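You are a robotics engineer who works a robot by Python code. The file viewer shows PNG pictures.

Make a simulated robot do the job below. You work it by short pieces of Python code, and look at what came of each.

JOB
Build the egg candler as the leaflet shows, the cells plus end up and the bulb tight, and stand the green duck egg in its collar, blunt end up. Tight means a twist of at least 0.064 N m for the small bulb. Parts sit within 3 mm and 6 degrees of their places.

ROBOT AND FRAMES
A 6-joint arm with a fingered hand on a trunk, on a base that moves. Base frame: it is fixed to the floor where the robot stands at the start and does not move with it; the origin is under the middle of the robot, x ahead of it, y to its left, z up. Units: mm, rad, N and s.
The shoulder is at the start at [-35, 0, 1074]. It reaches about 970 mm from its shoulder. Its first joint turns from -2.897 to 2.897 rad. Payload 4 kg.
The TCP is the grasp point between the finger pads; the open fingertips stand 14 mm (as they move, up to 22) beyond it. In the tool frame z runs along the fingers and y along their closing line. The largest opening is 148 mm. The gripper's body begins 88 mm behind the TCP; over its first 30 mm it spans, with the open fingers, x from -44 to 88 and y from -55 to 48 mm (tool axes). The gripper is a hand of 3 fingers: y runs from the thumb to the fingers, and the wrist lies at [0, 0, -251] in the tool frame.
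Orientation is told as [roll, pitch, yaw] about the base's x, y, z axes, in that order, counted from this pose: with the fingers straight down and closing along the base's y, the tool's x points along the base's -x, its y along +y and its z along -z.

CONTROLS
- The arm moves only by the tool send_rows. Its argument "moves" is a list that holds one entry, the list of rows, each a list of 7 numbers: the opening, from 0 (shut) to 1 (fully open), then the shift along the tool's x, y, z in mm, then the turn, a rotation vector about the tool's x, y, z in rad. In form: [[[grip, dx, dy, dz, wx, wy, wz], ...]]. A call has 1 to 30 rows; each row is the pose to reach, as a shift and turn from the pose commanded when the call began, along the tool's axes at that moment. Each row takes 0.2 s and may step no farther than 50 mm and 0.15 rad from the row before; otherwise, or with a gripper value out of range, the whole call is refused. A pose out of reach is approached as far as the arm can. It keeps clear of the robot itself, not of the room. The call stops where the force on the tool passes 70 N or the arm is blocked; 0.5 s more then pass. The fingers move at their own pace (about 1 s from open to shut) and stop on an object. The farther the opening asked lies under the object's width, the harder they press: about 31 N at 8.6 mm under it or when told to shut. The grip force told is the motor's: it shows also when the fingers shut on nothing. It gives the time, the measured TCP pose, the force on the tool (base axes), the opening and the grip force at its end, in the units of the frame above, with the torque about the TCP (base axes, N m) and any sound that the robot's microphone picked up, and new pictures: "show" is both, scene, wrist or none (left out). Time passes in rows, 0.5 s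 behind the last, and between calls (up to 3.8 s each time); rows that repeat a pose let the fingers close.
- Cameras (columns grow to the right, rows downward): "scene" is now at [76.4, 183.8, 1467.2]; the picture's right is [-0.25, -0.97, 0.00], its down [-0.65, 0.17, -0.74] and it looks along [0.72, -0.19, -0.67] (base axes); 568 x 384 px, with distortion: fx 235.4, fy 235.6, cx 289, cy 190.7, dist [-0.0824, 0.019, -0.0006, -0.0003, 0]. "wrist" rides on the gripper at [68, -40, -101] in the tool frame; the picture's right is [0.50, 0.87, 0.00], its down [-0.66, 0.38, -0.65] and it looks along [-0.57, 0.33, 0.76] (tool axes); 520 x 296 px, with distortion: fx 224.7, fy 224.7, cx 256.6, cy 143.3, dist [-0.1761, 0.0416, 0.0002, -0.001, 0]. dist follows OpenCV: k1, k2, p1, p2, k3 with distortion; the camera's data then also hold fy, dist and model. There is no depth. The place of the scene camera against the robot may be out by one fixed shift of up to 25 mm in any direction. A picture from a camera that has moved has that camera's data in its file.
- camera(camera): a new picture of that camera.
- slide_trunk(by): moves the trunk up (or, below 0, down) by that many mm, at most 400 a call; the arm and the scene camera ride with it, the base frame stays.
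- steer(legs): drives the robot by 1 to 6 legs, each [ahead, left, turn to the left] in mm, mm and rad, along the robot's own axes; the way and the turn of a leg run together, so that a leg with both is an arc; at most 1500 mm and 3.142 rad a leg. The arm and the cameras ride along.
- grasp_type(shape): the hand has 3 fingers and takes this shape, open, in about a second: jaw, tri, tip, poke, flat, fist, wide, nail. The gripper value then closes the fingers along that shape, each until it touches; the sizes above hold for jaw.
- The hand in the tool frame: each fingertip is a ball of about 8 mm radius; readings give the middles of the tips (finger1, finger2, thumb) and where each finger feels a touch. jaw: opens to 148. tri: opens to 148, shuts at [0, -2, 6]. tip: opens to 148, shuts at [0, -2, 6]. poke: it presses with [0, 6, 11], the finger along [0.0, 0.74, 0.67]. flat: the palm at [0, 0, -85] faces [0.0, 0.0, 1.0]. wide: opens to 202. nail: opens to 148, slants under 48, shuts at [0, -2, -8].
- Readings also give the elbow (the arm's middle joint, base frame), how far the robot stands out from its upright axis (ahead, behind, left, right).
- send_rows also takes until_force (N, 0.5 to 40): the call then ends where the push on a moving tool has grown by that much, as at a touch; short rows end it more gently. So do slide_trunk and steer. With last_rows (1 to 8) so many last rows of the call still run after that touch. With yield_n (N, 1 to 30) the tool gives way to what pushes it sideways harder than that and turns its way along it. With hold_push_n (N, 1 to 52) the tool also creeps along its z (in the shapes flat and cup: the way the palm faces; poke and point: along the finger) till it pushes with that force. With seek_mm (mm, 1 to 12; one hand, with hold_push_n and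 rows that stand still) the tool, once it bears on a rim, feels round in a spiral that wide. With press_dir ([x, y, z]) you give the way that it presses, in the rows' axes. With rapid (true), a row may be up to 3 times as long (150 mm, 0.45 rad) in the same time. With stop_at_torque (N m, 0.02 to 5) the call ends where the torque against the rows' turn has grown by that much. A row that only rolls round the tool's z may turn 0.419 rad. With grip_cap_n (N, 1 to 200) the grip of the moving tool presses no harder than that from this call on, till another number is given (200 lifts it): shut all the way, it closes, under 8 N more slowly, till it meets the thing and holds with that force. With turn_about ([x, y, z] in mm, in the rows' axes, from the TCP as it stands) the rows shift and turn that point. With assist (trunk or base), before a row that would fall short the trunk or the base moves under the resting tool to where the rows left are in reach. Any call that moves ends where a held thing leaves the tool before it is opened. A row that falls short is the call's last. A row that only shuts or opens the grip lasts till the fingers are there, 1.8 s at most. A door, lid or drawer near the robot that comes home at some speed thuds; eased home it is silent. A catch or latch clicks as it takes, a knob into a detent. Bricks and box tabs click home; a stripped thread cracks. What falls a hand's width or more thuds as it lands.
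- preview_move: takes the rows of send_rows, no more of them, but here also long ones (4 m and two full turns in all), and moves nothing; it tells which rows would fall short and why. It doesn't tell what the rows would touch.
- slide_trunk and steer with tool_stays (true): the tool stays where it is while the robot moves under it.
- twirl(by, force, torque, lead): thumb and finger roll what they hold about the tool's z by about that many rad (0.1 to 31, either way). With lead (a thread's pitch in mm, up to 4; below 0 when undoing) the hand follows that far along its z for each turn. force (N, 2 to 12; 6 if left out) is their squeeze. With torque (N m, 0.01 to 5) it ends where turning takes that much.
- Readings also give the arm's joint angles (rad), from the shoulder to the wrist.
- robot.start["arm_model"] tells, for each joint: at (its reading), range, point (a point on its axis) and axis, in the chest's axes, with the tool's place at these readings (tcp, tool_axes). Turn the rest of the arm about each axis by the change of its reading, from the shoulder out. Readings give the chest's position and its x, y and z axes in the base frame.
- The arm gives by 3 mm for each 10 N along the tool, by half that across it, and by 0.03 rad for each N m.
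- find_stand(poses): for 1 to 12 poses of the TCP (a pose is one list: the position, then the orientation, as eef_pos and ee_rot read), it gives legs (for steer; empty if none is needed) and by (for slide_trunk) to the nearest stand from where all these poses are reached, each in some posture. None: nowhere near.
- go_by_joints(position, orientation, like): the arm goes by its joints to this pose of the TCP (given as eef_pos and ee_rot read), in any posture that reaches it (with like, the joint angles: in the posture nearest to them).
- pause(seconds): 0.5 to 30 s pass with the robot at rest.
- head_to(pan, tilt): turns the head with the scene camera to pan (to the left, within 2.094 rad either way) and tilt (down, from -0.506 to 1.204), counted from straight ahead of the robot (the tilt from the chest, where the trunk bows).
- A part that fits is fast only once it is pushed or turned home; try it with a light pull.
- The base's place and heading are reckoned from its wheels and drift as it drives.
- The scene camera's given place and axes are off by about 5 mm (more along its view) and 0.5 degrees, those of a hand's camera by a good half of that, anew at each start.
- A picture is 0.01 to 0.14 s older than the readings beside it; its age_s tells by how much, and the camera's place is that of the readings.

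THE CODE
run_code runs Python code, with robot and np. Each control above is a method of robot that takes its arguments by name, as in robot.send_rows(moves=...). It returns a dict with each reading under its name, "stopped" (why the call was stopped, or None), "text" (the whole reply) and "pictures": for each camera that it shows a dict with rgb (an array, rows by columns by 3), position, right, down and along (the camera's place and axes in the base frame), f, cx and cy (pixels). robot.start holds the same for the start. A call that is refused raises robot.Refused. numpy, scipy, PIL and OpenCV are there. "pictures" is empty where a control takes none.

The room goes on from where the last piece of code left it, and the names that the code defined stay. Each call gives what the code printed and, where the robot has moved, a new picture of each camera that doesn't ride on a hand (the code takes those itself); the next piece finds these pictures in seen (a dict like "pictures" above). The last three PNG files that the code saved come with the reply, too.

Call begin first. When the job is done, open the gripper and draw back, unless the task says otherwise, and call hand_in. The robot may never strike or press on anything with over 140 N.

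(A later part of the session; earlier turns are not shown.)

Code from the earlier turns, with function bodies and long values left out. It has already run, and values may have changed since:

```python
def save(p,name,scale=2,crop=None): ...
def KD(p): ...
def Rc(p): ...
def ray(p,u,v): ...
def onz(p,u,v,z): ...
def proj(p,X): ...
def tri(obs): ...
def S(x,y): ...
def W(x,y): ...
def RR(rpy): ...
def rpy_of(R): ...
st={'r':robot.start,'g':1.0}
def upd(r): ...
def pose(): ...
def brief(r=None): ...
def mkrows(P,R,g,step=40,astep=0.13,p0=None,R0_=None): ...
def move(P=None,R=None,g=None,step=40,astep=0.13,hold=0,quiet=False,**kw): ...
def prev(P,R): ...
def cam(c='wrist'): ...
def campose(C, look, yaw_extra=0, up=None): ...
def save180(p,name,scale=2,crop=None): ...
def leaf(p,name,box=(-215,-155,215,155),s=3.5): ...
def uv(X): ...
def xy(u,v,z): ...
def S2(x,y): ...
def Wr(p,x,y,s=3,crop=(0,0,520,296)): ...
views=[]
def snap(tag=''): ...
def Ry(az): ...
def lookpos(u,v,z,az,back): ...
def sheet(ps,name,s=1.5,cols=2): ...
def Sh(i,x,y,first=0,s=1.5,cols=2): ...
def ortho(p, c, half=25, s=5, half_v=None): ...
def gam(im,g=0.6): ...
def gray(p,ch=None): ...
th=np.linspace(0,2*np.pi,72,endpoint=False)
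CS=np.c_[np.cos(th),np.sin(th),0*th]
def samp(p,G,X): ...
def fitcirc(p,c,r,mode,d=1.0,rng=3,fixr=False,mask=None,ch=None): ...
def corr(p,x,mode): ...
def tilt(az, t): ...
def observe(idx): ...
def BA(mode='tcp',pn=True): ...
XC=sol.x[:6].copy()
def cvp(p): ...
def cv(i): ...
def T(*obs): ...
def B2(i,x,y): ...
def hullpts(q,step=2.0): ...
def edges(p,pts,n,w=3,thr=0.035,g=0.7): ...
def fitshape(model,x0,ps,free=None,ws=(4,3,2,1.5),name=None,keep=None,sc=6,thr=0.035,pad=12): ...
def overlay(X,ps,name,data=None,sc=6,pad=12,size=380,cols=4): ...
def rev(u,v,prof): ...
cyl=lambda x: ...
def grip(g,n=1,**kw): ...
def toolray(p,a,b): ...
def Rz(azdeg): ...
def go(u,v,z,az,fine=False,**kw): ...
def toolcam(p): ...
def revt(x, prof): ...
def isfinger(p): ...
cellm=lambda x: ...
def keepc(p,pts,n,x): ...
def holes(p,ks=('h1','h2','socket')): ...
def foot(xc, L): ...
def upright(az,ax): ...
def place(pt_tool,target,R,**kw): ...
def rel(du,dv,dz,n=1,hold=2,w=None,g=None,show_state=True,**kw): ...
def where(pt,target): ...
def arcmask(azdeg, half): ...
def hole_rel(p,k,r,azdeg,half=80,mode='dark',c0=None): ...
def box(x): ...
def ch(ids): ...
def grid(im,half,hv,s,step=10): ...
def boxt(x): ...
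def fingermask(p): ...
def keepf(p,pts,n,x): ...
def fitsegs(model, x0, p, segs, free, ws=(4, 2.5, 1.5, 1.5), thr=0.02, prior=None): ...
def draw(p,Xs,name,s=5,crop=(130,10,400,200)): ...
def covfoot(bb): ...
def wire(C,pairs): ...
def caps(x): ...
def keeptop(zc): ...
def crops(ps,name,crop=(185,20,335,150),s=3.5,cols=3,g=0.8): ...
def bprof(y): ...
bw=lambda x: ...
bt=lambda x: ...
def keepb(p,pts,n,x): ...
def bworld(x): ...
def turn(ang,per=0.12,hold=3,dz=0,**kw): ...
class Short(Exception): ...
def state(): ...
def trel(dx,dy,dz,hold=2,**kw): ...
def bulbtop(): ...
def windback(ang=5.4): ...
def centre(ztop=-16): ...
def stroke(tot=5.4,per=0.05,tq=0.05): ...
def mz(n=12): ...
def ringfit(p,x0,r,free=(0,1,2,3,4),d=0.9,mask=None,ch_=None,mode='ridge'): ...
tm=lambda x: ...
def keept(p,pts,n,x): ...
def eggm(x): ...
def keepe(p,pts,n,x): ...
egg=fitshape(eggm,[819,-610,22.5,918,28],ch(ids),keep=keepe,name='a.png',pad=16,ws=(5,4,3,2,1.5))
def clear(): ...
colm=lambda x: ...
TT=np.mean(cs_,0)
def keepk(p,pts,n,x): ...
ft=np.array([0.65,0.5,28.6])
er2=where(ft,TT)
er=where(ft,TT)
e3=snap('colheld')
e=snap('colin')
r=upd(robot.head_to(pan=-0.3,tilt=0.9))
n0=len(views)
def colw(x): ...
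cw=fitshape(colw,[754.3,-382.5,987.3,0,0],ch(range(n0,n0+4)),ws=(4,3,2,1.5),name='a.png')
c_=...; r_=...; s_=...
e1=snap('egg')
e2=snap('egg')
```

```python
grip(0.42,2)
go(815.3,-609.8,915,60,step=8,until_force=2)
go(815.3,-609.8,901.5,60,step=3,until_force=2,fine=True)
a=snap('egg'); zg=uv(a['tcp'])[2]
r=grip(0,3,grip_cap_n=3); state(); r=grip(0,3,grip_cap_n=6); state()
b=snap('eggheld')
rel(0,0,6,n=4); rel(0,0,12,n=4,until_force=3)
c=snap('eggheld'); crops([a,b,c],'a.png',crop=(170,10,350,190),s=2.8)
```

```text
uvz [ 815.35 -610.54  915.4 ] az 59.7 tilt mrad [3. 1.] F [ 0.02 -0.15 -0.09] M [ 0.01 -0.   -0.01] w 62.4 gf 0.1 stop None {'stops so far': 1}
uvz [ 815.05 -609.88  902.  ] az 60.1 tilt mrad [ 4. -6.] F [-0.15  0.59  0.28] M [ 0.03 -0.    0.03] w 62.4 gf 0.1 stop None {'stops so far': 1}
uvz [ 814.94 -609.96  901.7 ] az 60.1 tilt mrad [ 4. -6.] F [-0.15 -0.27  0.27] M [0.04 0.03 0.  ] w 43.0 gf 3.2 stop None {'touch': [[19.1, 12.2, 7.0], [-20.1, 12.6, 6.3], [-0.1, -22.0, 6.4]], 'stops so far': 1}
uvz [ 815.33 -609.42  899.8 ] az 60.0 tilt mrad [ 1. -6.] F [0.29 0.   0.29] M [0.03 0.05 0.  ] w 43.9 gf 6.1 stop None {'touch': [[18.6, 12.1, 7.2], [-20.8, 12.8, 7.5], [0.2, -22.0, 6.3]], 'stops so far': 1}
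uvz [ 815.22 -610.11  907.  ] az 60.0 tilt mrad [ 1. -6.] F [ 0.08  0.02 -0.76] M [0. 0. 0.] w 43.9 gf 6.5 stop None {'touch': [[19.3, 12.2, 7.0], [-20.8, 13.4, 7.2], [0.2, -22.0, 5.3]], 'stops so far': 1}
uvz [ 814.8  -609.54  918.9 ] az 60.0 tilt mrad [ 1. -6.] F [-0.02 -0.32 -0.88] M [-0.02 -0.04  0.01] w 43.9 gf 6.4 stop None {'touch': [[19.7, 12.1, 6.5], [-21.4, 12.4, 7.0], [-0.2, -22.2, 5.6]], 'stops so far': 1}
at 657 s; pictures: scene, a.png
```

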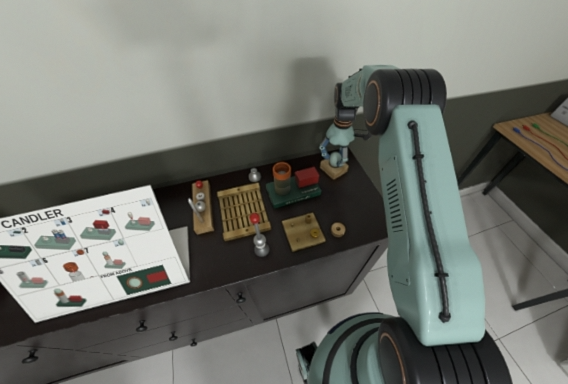

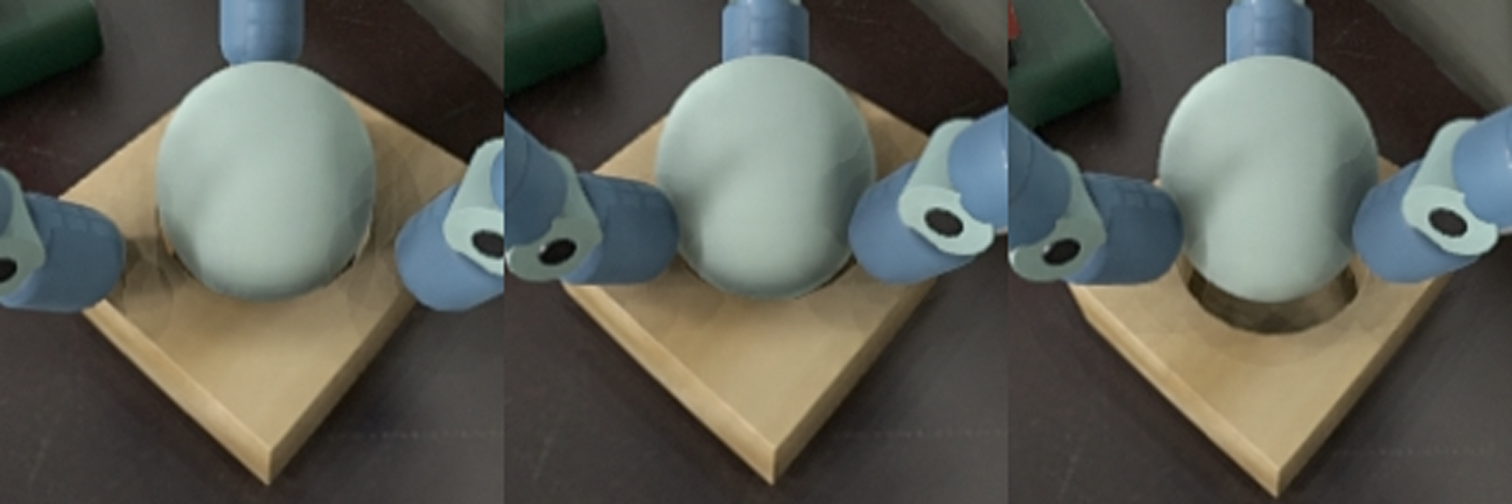

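```python
go(812,-608,990,60,step=12)
d=snap('eggheld')
def eprof(r,h1,h2):
    t=np.linspace(0.02,np.pi/2,14)
    return [(r*np.sin(a_),-h1*np.cos(a_)) for a_ in t]+[(r*np.sin(a_),h2*np.cos(a_)) for a_ in t[::-1]]
et=lambda x: revt(x,eprof(*x[5:8]))
def keepg(p,pts,n,x):
    t=proj(p,[x[:3]])[0]; dy=t[1]-pts[:,1]; return (dy<-4)|(dy>30)
ea=fitshape(et,[0,0,zg-893.3,0,0,23.6,28.6,33],[toolcam(a)],free=[0,1,2,7],ws=(4,3,2,1.5))
ed=fitshape(et,np.r_[0,1,6.7,0,0,23.6,28.6,34],[toolcam(d)],free=[0,1,2,7],ws=(4,3,2,1.5),keep=keepg,name='a.png',pad=15)
ed2=fitshape(et,ed,[toolcam(d)],free=[0,1,2,3,4],ws=(2,1.5),keep=keepg); print(ed2[3:5]*1000)
save180(d,'b.png',4,(150,0,380,200))
s=cam('scene'); q=proj(s,[d['tcp']])[0].astype(int); save(s,'c.png',12,(q[0]-30,q[1]-30,q[0]+30,q[1]+30))
```

```text
uvz [ 812.03 -607.88  990.6 ] az 60.0 tilt mrad [ 1. -6.] F [ 0.26  0.12 -0.5 ] M [-0.03  0.01  0.01] w 43.9 gf 6.0 stop None {'touch': [[18.4, 12.1, 6.8], [-20.5, 12.8, 7.2], [-0.3, -21.4, 5.8]], 'stops so far': 1}
fit [ 0.12 -1.25  8.65  0.    0.   23.6  28.6  29.64] med res 0.21 122
fit [-0.67  0.49  8.49  0.    0.   23.6  28.6  35.47] med res 0.11 94
fit [-0.66  0.44  8.45 -0.01 -0.01 23.6  28.6  35.47] med res 0.1 93
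[-10.63  -9.23]
at 658 s; pictures: scene, a.png, b.png, c.png
```

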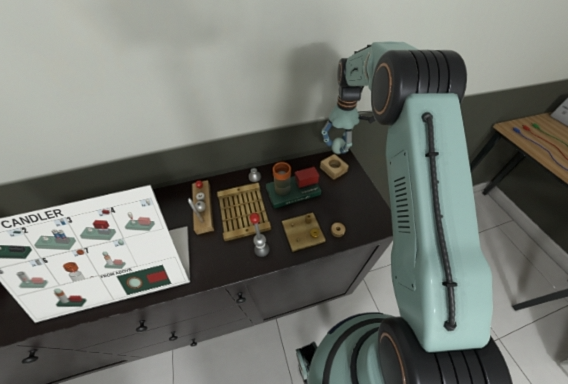

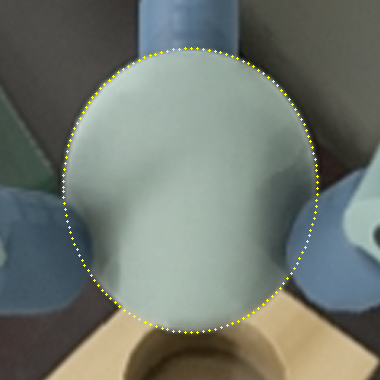

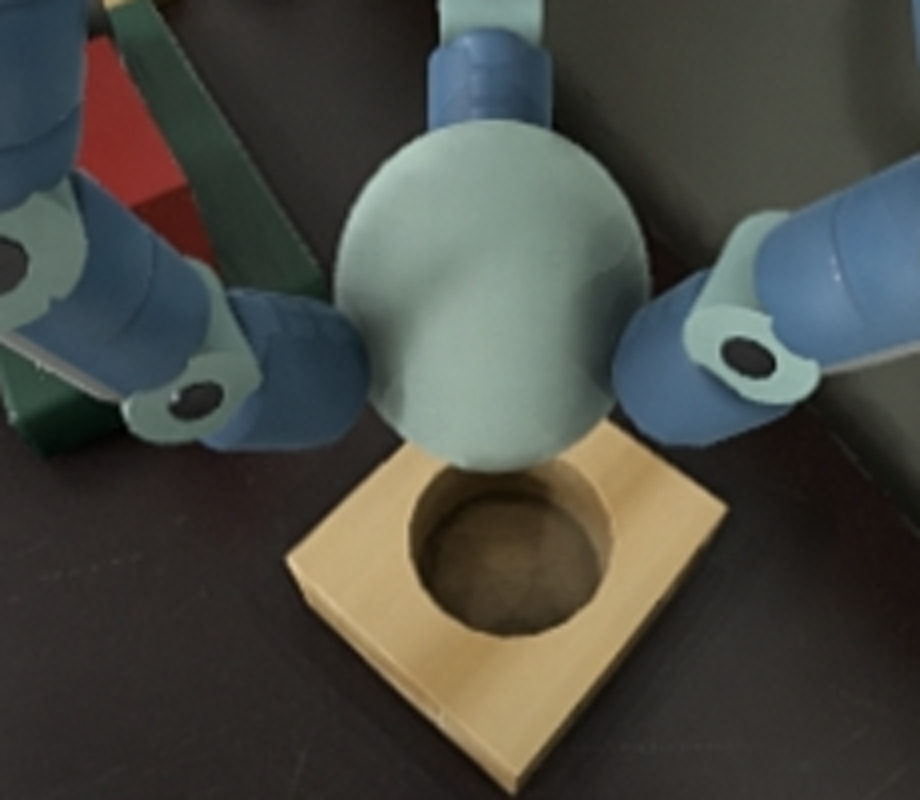

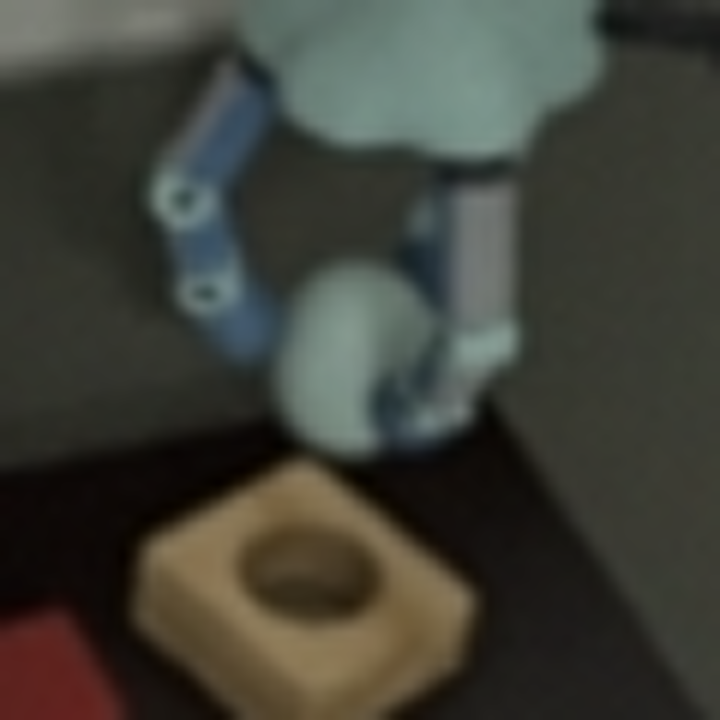

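```python
go(812,-606,1070,60,step=15); go(754.4,-382.5,1070,20,step=20)
CT=xy(754.4,-382.5,987)
d=snap('eggheld'); ed=fitshape(et,ed,[toolcam(d)],free=[0,1,2,3,4],ws=(2,1.5),keep=keepg); print(ed[3:5]*1000)
eq=ed[:3].copy()
er=where(eq,CT); rel(-er[0],-er[1],-er[2]+40,n=6,until_force=2); er=where(eq,CT)
e=snap('eggheld'); c_,r_,s_=fitcirc(corr(e,XC,'tcp'),CT,24.1,'dark',d=0.7,rng=2,fixr=True,mask=arcmask(20,70)); print('seen',uv(c_-CT),s_); er=(er+where(eq,c_))/2
rel(-er[0],-er[1],-er[2]+20,n=6,until_force=1.5); er=where(eq,CT)
e2=snap('eggheld'); c_,r_,s_=fitcirc(corr(e2,XC,'tcp'),CT,28.6,'bright',d=0.7,rng=2,fixr=True,mask=arcmask(20,60)); print('seen',uv(c_-CT),s_)
crops([d,e,e2],'a.png',crop=(170,0,350,180),s=2.8)
```

```text
uvz [ 811.83 -607.85 1069.9 ] az 60.0 tilt mrad [-2.  3.] F [-0.5  -0.15 -0.49] M [ 0.    0.02 -0.03] w 42.6 gf 6.3 stop None {'touch': [[19.0, 11.4, 6.3], [-21.2, 12.9, 5.5], [0.0, -22.9, 5.5]], 'stops so far': 1}
uvz [ 755.06 -380.68 1068.9 ] az 20.5 tilt mrad [0. 3.] F [-0.1   0.61 -0.58] M [0.01 0.02 0.  ] w 42.6 gf 5.9 stop None {'touch': [[19.4, 11.0, 7.2], [-20.9, 12.6, 6.6], [0.2, -23.3, 6.1]], 'stops so far': 1}
fit [-0.7   0.18  8.71 -0.01  0.   23.6  28.6  35.47] med res 0.07 95
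[-14.39   1.31]
   err [ 1.38  1.92 73.19]
uvz [ 752.51 -384.02 1037.8 ] az 20.0 tilt mrad [-1.  2.] F [-0.25  0.18 -0.66] M [-0.03  0.01 -0.01] w 42.7 gf 6.4 stop None {'touch': [[18.2, 11.3, 6.4], [-20.7, 11.4, 6.5], [0.6, -23.1, 7.1]], 'stops so far': 1}
   err [-1.19 -1.44 42.09]
seen [ 0.1  -0.53  0.  ] 0.3402951176817045
   err [-1.28 -0.9  42.09]
uvz [ 754.04 -380.72 1014.7 ] az 20.0 tilt mrad [-1.  2.] F [-0.03 -0.41 -1.03] M [ 0.01 -0.03 -0.01] w 42.7 gf 6.3 stop None {'touch': [[18.6, 11.1, 6.7], [-20.9, 11.8, 5.3], [-0.4, -23.0, 6.4]], 'stops so far': 1}
   err [ 0.35  1.86 18.99]
seen [-2.89  0.08  0.  ] 0.035310676959450955
at 667 s; pictures: scene, a.png
```

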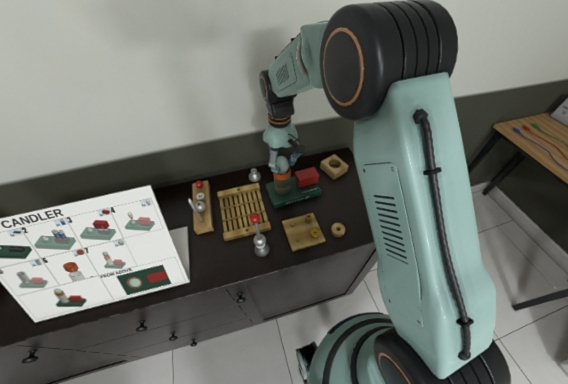

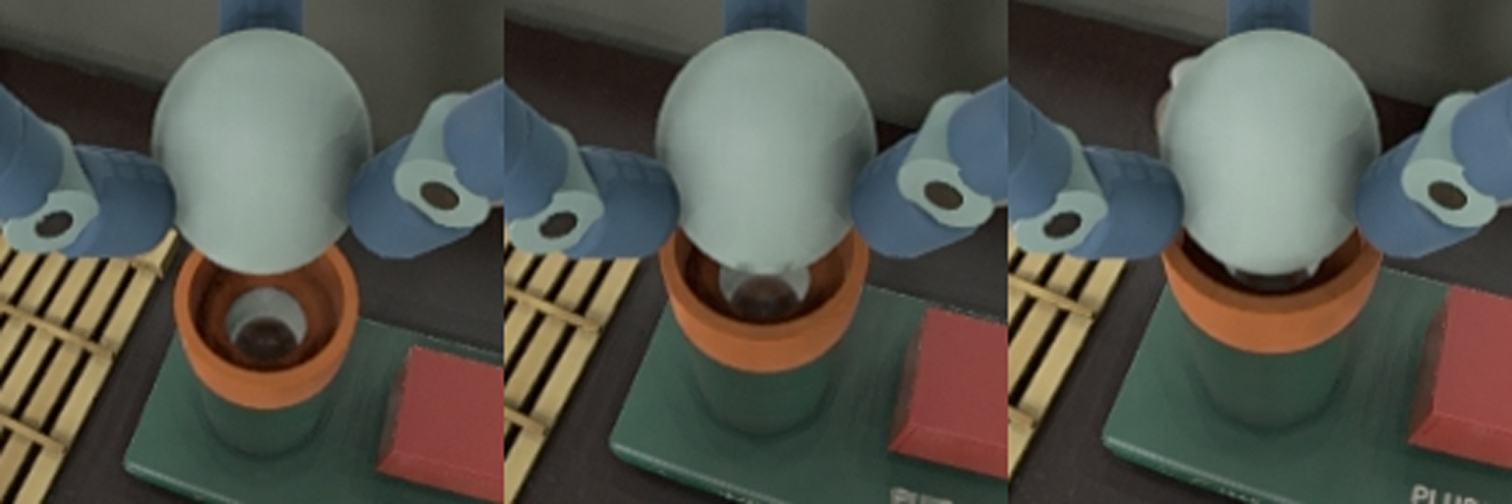

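```python
rel(-0.2,-1.3,-6,n=5,until_force=1.2); er=where(eq,CT)
if not st['r']['stopped']:
    rel(-er[0]*.6,-er[1]*.6,-11,n=22,until_force=1.3); er=where(eq,CT)
r=upd(robot.pause(seconds=1.5)); state()
e3=snap('eggheld'); save180(e3,'a.png',5,(150,0,380,190))
```

```text
uvz [ 753.88 -383.63 1009.  ] az 20.0 tilt mrad [-1.  2.] F [ 0.19  0.23 -0.61] M [-0.01  0.03 -0.01] w 42.7 gf 6.1 stop None {'touch': [[19.1, 10.5, 7.2], [-20.6, 11.8, 5.8], [-0.4, -23.2, 6.1]], 'stops so far': 1}
   err [ 0.19 -1.05 13.29]
uvz [ 752.25 -383.07 1004.1 ] az 20.0 tilt mrad [-1.  2.] F [0.83 1.39 0.5 ] M [0.01 0.02 0.  ] w 43.0 gf 6.0 stop stopped in row 14: the force on the tool changed by as much as was asked; the commanded pose now lies on the row's line, as far along as the tool got {'touch': [[18.8, 10.2, 7.2], [-20.6, 11.5, 6.8], [0.2, -21.2, 5.9]], 'stops so far': 1, 'stopped in row 14': "the force on the tool changed by as much as was asked; the commanded pose now lies on the row's line, as far along as the tool got"}
   err [-1.44 -0.48  8.39]
uvz [ 752.35 -383.08 1004.1 ] az 20.0 tilt mrad [-1.  2.] F [-0.02  0.53  0.6 ] M [ 0.01 -0.01 -0.02] w 43.0 gf 6.7 stop None {'touch': [[19.0, 10.4, 6.5], [-21.6, 11.7, 6.4], [-0.1, -21.5, 6.2]], 'stops so far': 1}
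at 673 s; pictures: scene, a.png
```

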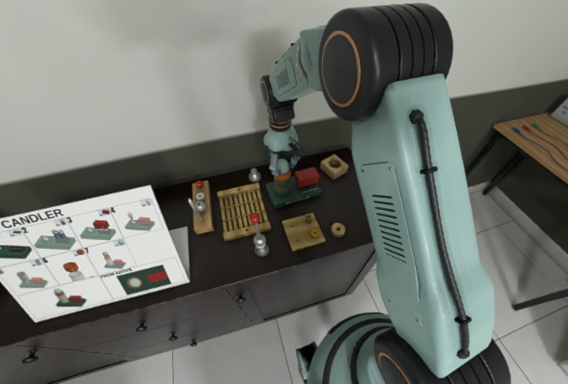

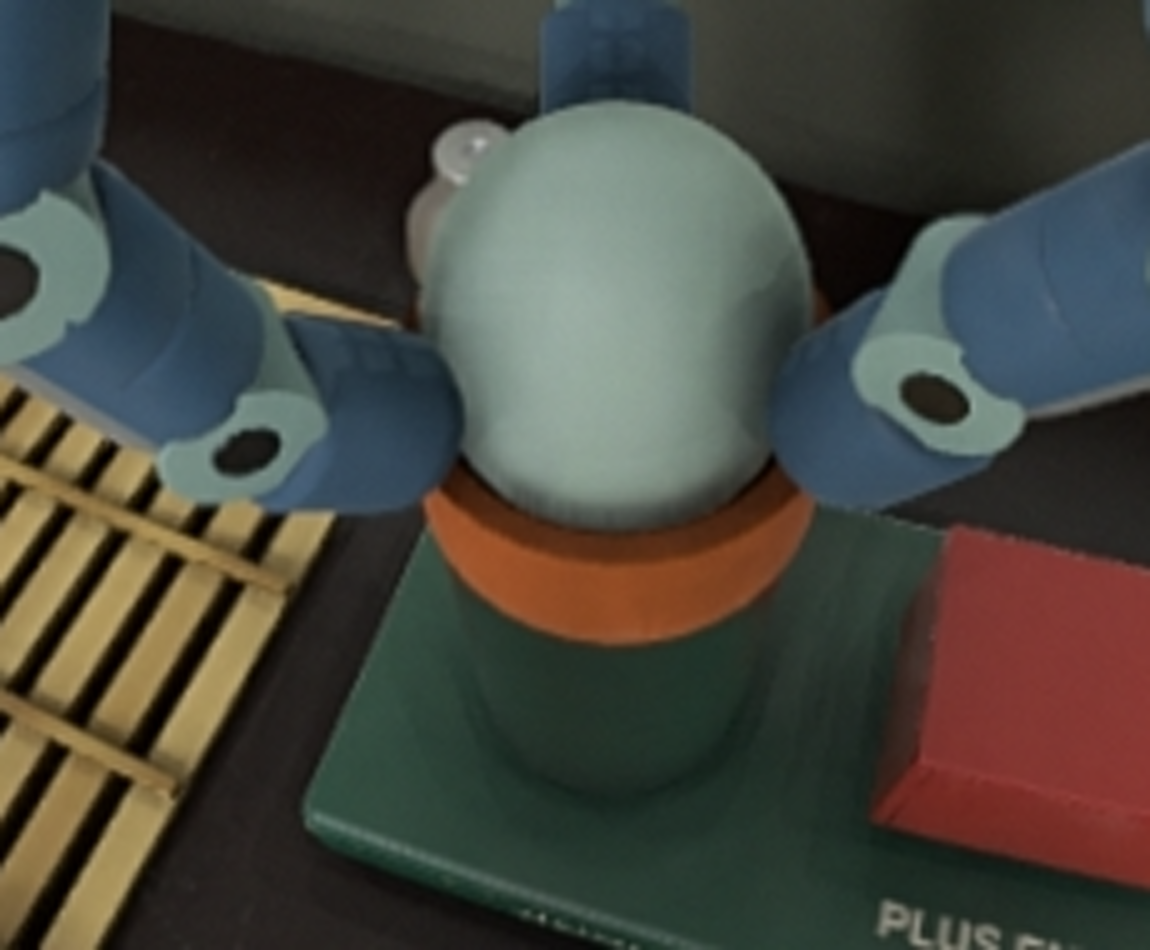

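```python
rel(1.2,0.5,0,n=2,hold=3); er=where(eq,CT)
rel(0,0,-2.5,n=8,until_force=1.2); er=where(eq,CT)
r=upd(robot.pause(seconds=1.0)); state()
e=snap('eggheld'); ed=fitshape(et,ed,[toolcam(e)],free=[0,1,2,3,4],ws=(2,1.5),keep=keepg); print(ed[3:5]*1000); where(ed[:3],CT)
```

```text
uvz [ 755.3  -382.34 1003.8 ] az 20.0 tilt mrad [-2.  2.] F [-0.24  0.25  0.37] M [-0.05  0.01 -0.03] w 43.0 gf 5.8 stop None {'touch': [[19.4, 10.5, 7.2], [-19.6, 13.2, 6.5], [-0.5, -22.2, 6.0]], 'stops so far': 1}
   err [1.6  0.25 8.09]
uvz [ 755.09 -382.4  1003.6 ] az 20.0 tilt mrad [-1.  2.] F [-0.21 -0.07  0.3 ] M [-0.01  0.   -0.02] w 43.1 gf 5.9 stop stopped in row 4: the force on the tool changed by as much as was asked; the commanded pose now lies on the row's line, as far along as the tool got {'touch': [[19.0, 11.7, 7.1], [-20.4, 13.5, 5.3], [-0.7, -21.9, 6.1]], 'stops so far': 1, 'stopped in row 4': "the force on the tool changed by as much as was asked; the commanded pose now lies on the row's line, as far along as the tool got"}
   err [1.4  0.18 7.89]
uvz [ 755.09 -382.4  1003.6 ] az 20.0 tilt mrad [-1.  2.] F [-0.3  -0.28  0.27] M [0.02 0.02 0.01] w 43.1 gf 5.8 stop None {'touch': [[19.0, 12.1, 7.2], [-20.2, 13.1, 5.8], [-0.2, -21.9, 5.9]], 'stops so far': 1}
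fit [ 0.02  0.1   7.54 -0.1   0.02 23.6  28.6  35.47] med res 0.18 90
[-96.08  20.07]
   err [0.68 0.22 9.07]
at 677 s; pictures: scene
```

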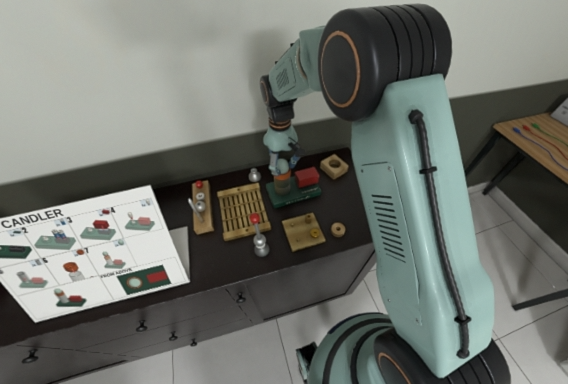

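```python
rel(-0.4,0,0,n=1)
rows=[[g_,0,0,0,0,0,0] for g_ in (0.30,0.32,0.34,0.36,0.39,0.42,0.45,0.45)]
r=upd(robot.send_rows(moves=[rows])); st['g']=0.45; state()
rel(0,0,20,n=5); rel(0,0,45,n=4)
go(730,-383,1090,10); upd(robot.grasp_type(shape='wide')); st['g']=1
n0=len(views); print(n0)
for u,v,z,az,t in [(700,-383,1075,0,0),(754,-470,1050,90,-0.25),(754,-470,1100,0,0),(754,-300,1060,-90,-0.25)]:
    R=tilt(np.radians(az),t); go(u,v,z,R)
    if z<1100: snap('final')
sheet(views[n0:],'a.png')
```

```text
uvz [ 755.09 -382.4  1003.6 ] az 20.0 tilt mrad [-1.  2.] F [-0.59 -0.34  0.45] M [-0.01 -0.01  0.04] w 43.1 gf 6.1 stop None {'touch': [[19.2, 11.3, 6.1], [-20.6, 13.1, 6.1], [0.1, -21.7, 6.1]], 'stops so far': 1}
uvz [ 755.2  -382.32 1003.4 ] az 20.0 tilt mrad [-1.  2.] F [-0.26  0.02  0.1 ] M [0.01 0.02 0.  ] w 66.4 gf 0.1 stop None {'stops so far': 1}
uvz [ 754.61 -383.54 1023.4 ] az 20.0 tilt mrad [-1.  2.] F [ 0.26  0.1  -0.08] M [-0.   -0.01  0.01] w 66.4 gf 0.0 stop None {'stops so far': 1}
uvz [ 754.56 -382.52 1068.8 ] az 20.0 tilt mrad [-1.  2.] F [ 0.   -0.25  0.14] M [ 0.02  0.01 -0.02] w 66.4 gf 0.0 stop None {'stops so far': 1}
uvz [ 729.68 -383.04 1089.  ] az 10.2 tilt mrad [8. 1.] F [-0.33 -0.03  0.46] M [-0.01 -0.02 -0.01] w 66.4 gf 0.1 stop None {'stops so far': 1}
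128
uvz [ 700.11 -383.72 1073.9 ] az 0.0 tilt mrad [ 1. -5.] F [-0.13 -0.23 -0.11] M [-0.   -0.01  0.03] w 202.1 gf 0.1 stop None {'stops so far': 1}
uvz [ 753.64 -469.55 1050.5 ] az 89.3 tilt mrad [ -1. 254.] F [-0.04  0.36  0.27] M [-0.01 -0.01 -0.04] w 202.1 gf 0.0 stop None {'stops so far': 1}
uvz [ 752.74 -469.51 1101.3 ] az -0.3 tilt mrad [-4. -6.] F [ 0.01 -0.4   0.29] M [ 0.02 -0.03  0.  ] w 202.1 gf 0.1 stop None {'stops so far': 1}
uvz [ 756.55 -300.93 1059.1 ] az -90.6 tilt mrad [  -0. -247.] F [0.39 0.17 0.21] M [-0.03  0.   -0.03] w 202.1 gf 0.1 stop None {'stops so far': 1}
at 695 s; pictures: scene, a.png
```

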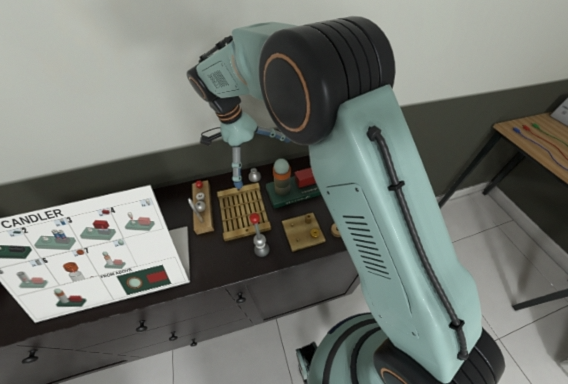

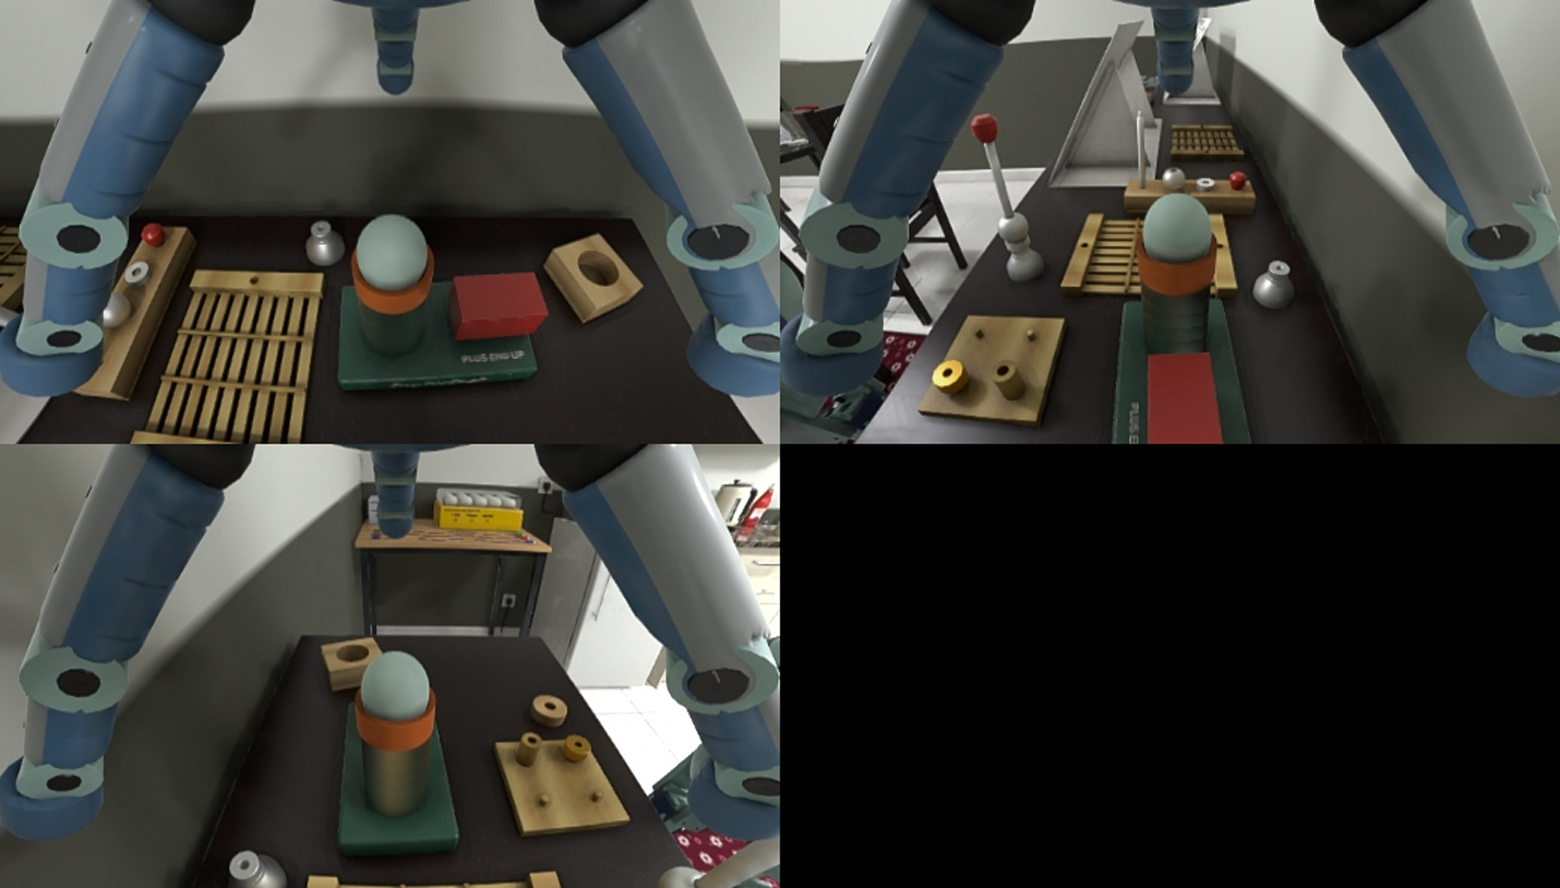

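```python
def keepcol(p,pts,n,x):
    im=p['rgb'].astype(int); q=np.round(pts-n*2.5).astype(int); c_=im[q[:,1],q[:,0]]; return c_[:,0]>c_[:,1]*1.3
fin=ch(range(n0,n0+3))
cw=fitshape(colw,[754.4,-382.5,987,0,0],fin,ws=(3,2,1.5),keep=keepcol,name='b.png'); print(cw[3:]*1000)
ef=fitshape(eggm,[754.4,-382.5,23.6,1024,28.6],fin,free=[0,1,3],keep=keepe,name='a.png',pad=25)
for p in fin:
    a_=fitshape(colw,np.r_[cw[:3],0,0],[p],free=[0,1],ws=(2,1.5),keep=keepcol); b_=fitshape(eggm,ef,[p],free=[0,1],ws=(2,1.5),keep=keepe); print('  egg - collar',b_[:2]-a_[:2])
go(740,-320,1160,-60); upd(robot.grasp_type(shape='jaw')); st['g']=1
go(600,-520,1200,-20); go(520,-680,1200,-30)
r=upd(robot.head_to(pan=-0.1,tilt=0.85)); save(r['pictures']['scene'],'c.png',4,(90,120,450,320)); print(r['width'])
```

```text
fit [ 754.97 -382.46  987.45    0.     -0.01] med res 0.16 167
[ 3.27 -9.23]
fit [ 755.43 -381.9    23.6  1022.82   28.6 ] med res 0.17 147
fit [ 754.66 -382.51  987.45    0.      0.  ] med res 0.07 58
fit [ 755.31 -381.91   23.6  1022.82   28.6 ] med res 0.16 49
  egg - collar [0.65 0.6 ]
fit [ 755.44 -382.18  987.45    0.      0.  ] med res 0.13 52
fit [ 755.88 -381.66   23.6  1022.82   28.6 ] med res 0.17 49
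  egg - collar [0.44 0.51]
fit [ 754.98 -382.75  987.45    0.      0.  ] med res 0.09 57
fit [ 755.18 -381.77   23.6  1022.82   28.6 ] med res 0.07 49
  egg - collar [0.2  0.98]
uvz [ 738.74 -318.76 1160.6 ] az -60.0 tilt mrad [ 5. -2.] F [0.06 0.03 0.57] M [0.   0.   0.01] w 202.1 gf 0.0 stop None {'stops so far': 1}
uvz [ 599.95 -519.43 1199.1 ] az -20.1 tilt mrad [1. 5.] F [-0.53 -0.55  0.03] M [-0.03 -0.02  0.  ] w 147.6 gf 0.0 stop None {'stops so far': 1}
uvz [ 520.17 -679.92 1203.1 ] az -29.8 tilt mrad [-4. -0.] F [ 0.14 -0.39  0.17] M [ 0.01 -0.03  0.  ] w 147.6 gf 0.1 stop None {'stops so far': 1}
147.6
at 702 s; pictures: scene, b.png, a.png, c.png
```

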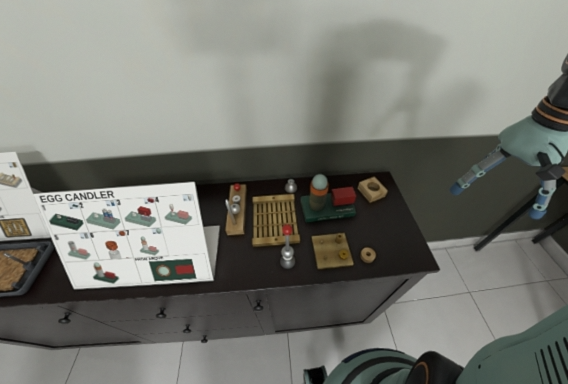

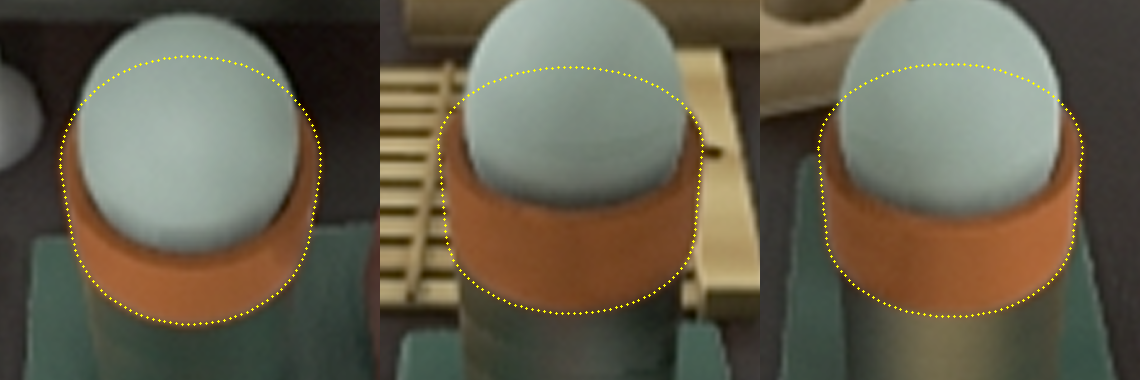

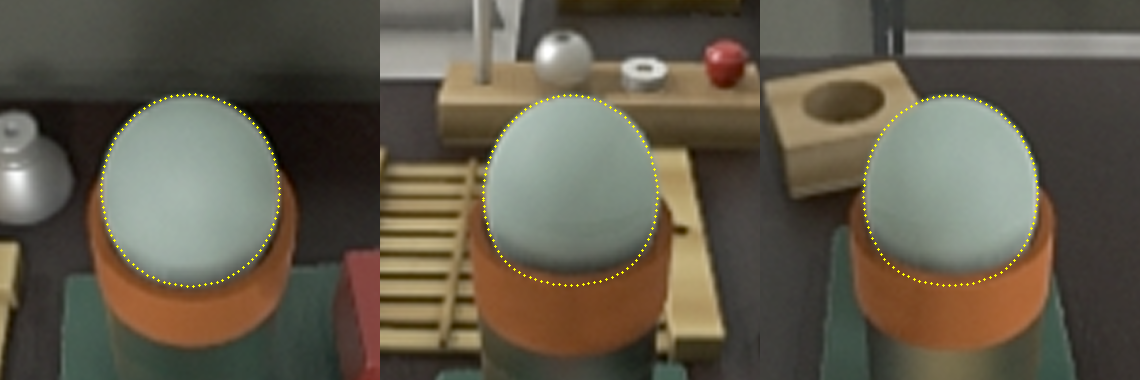

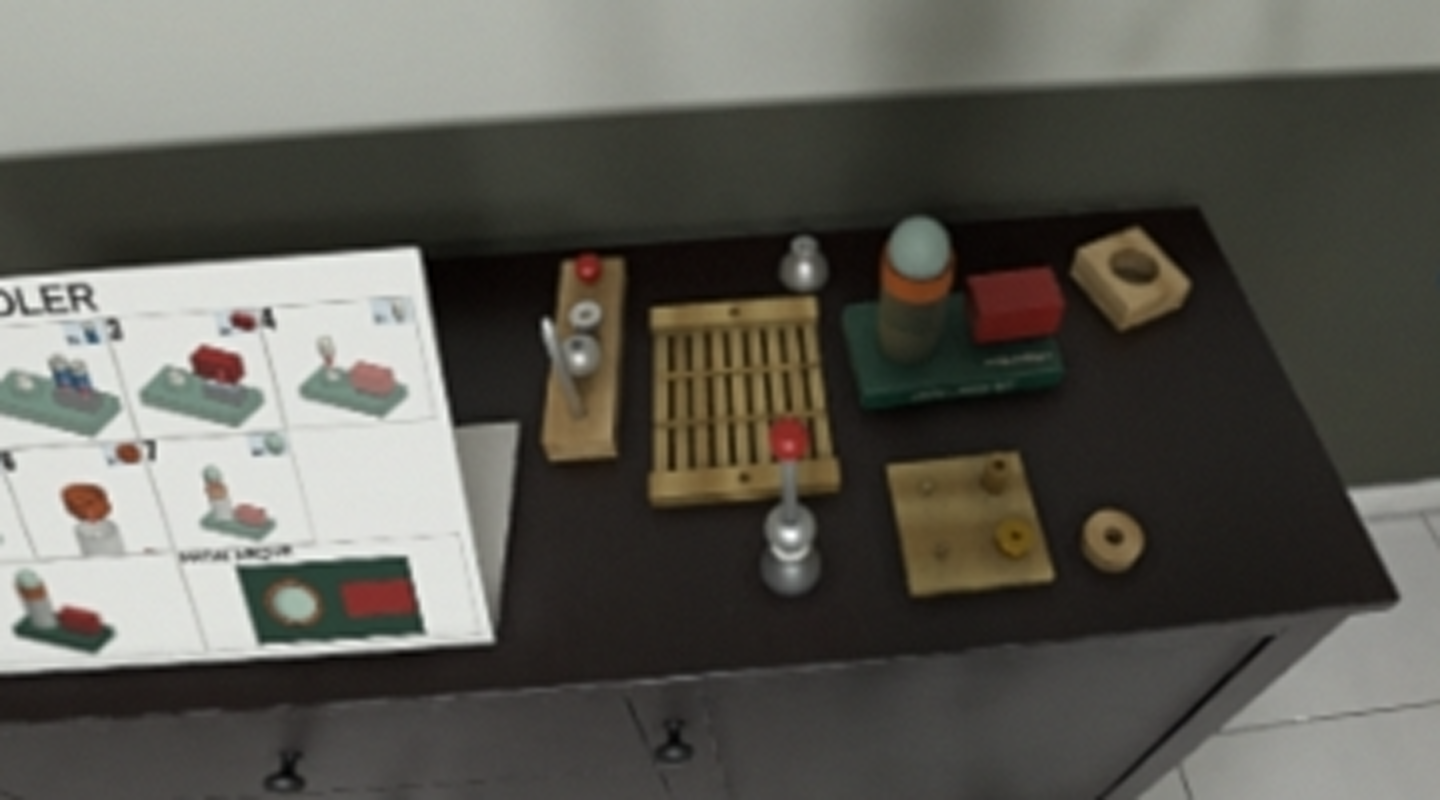

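Request:
hand_in()

```text
Handed in.
```

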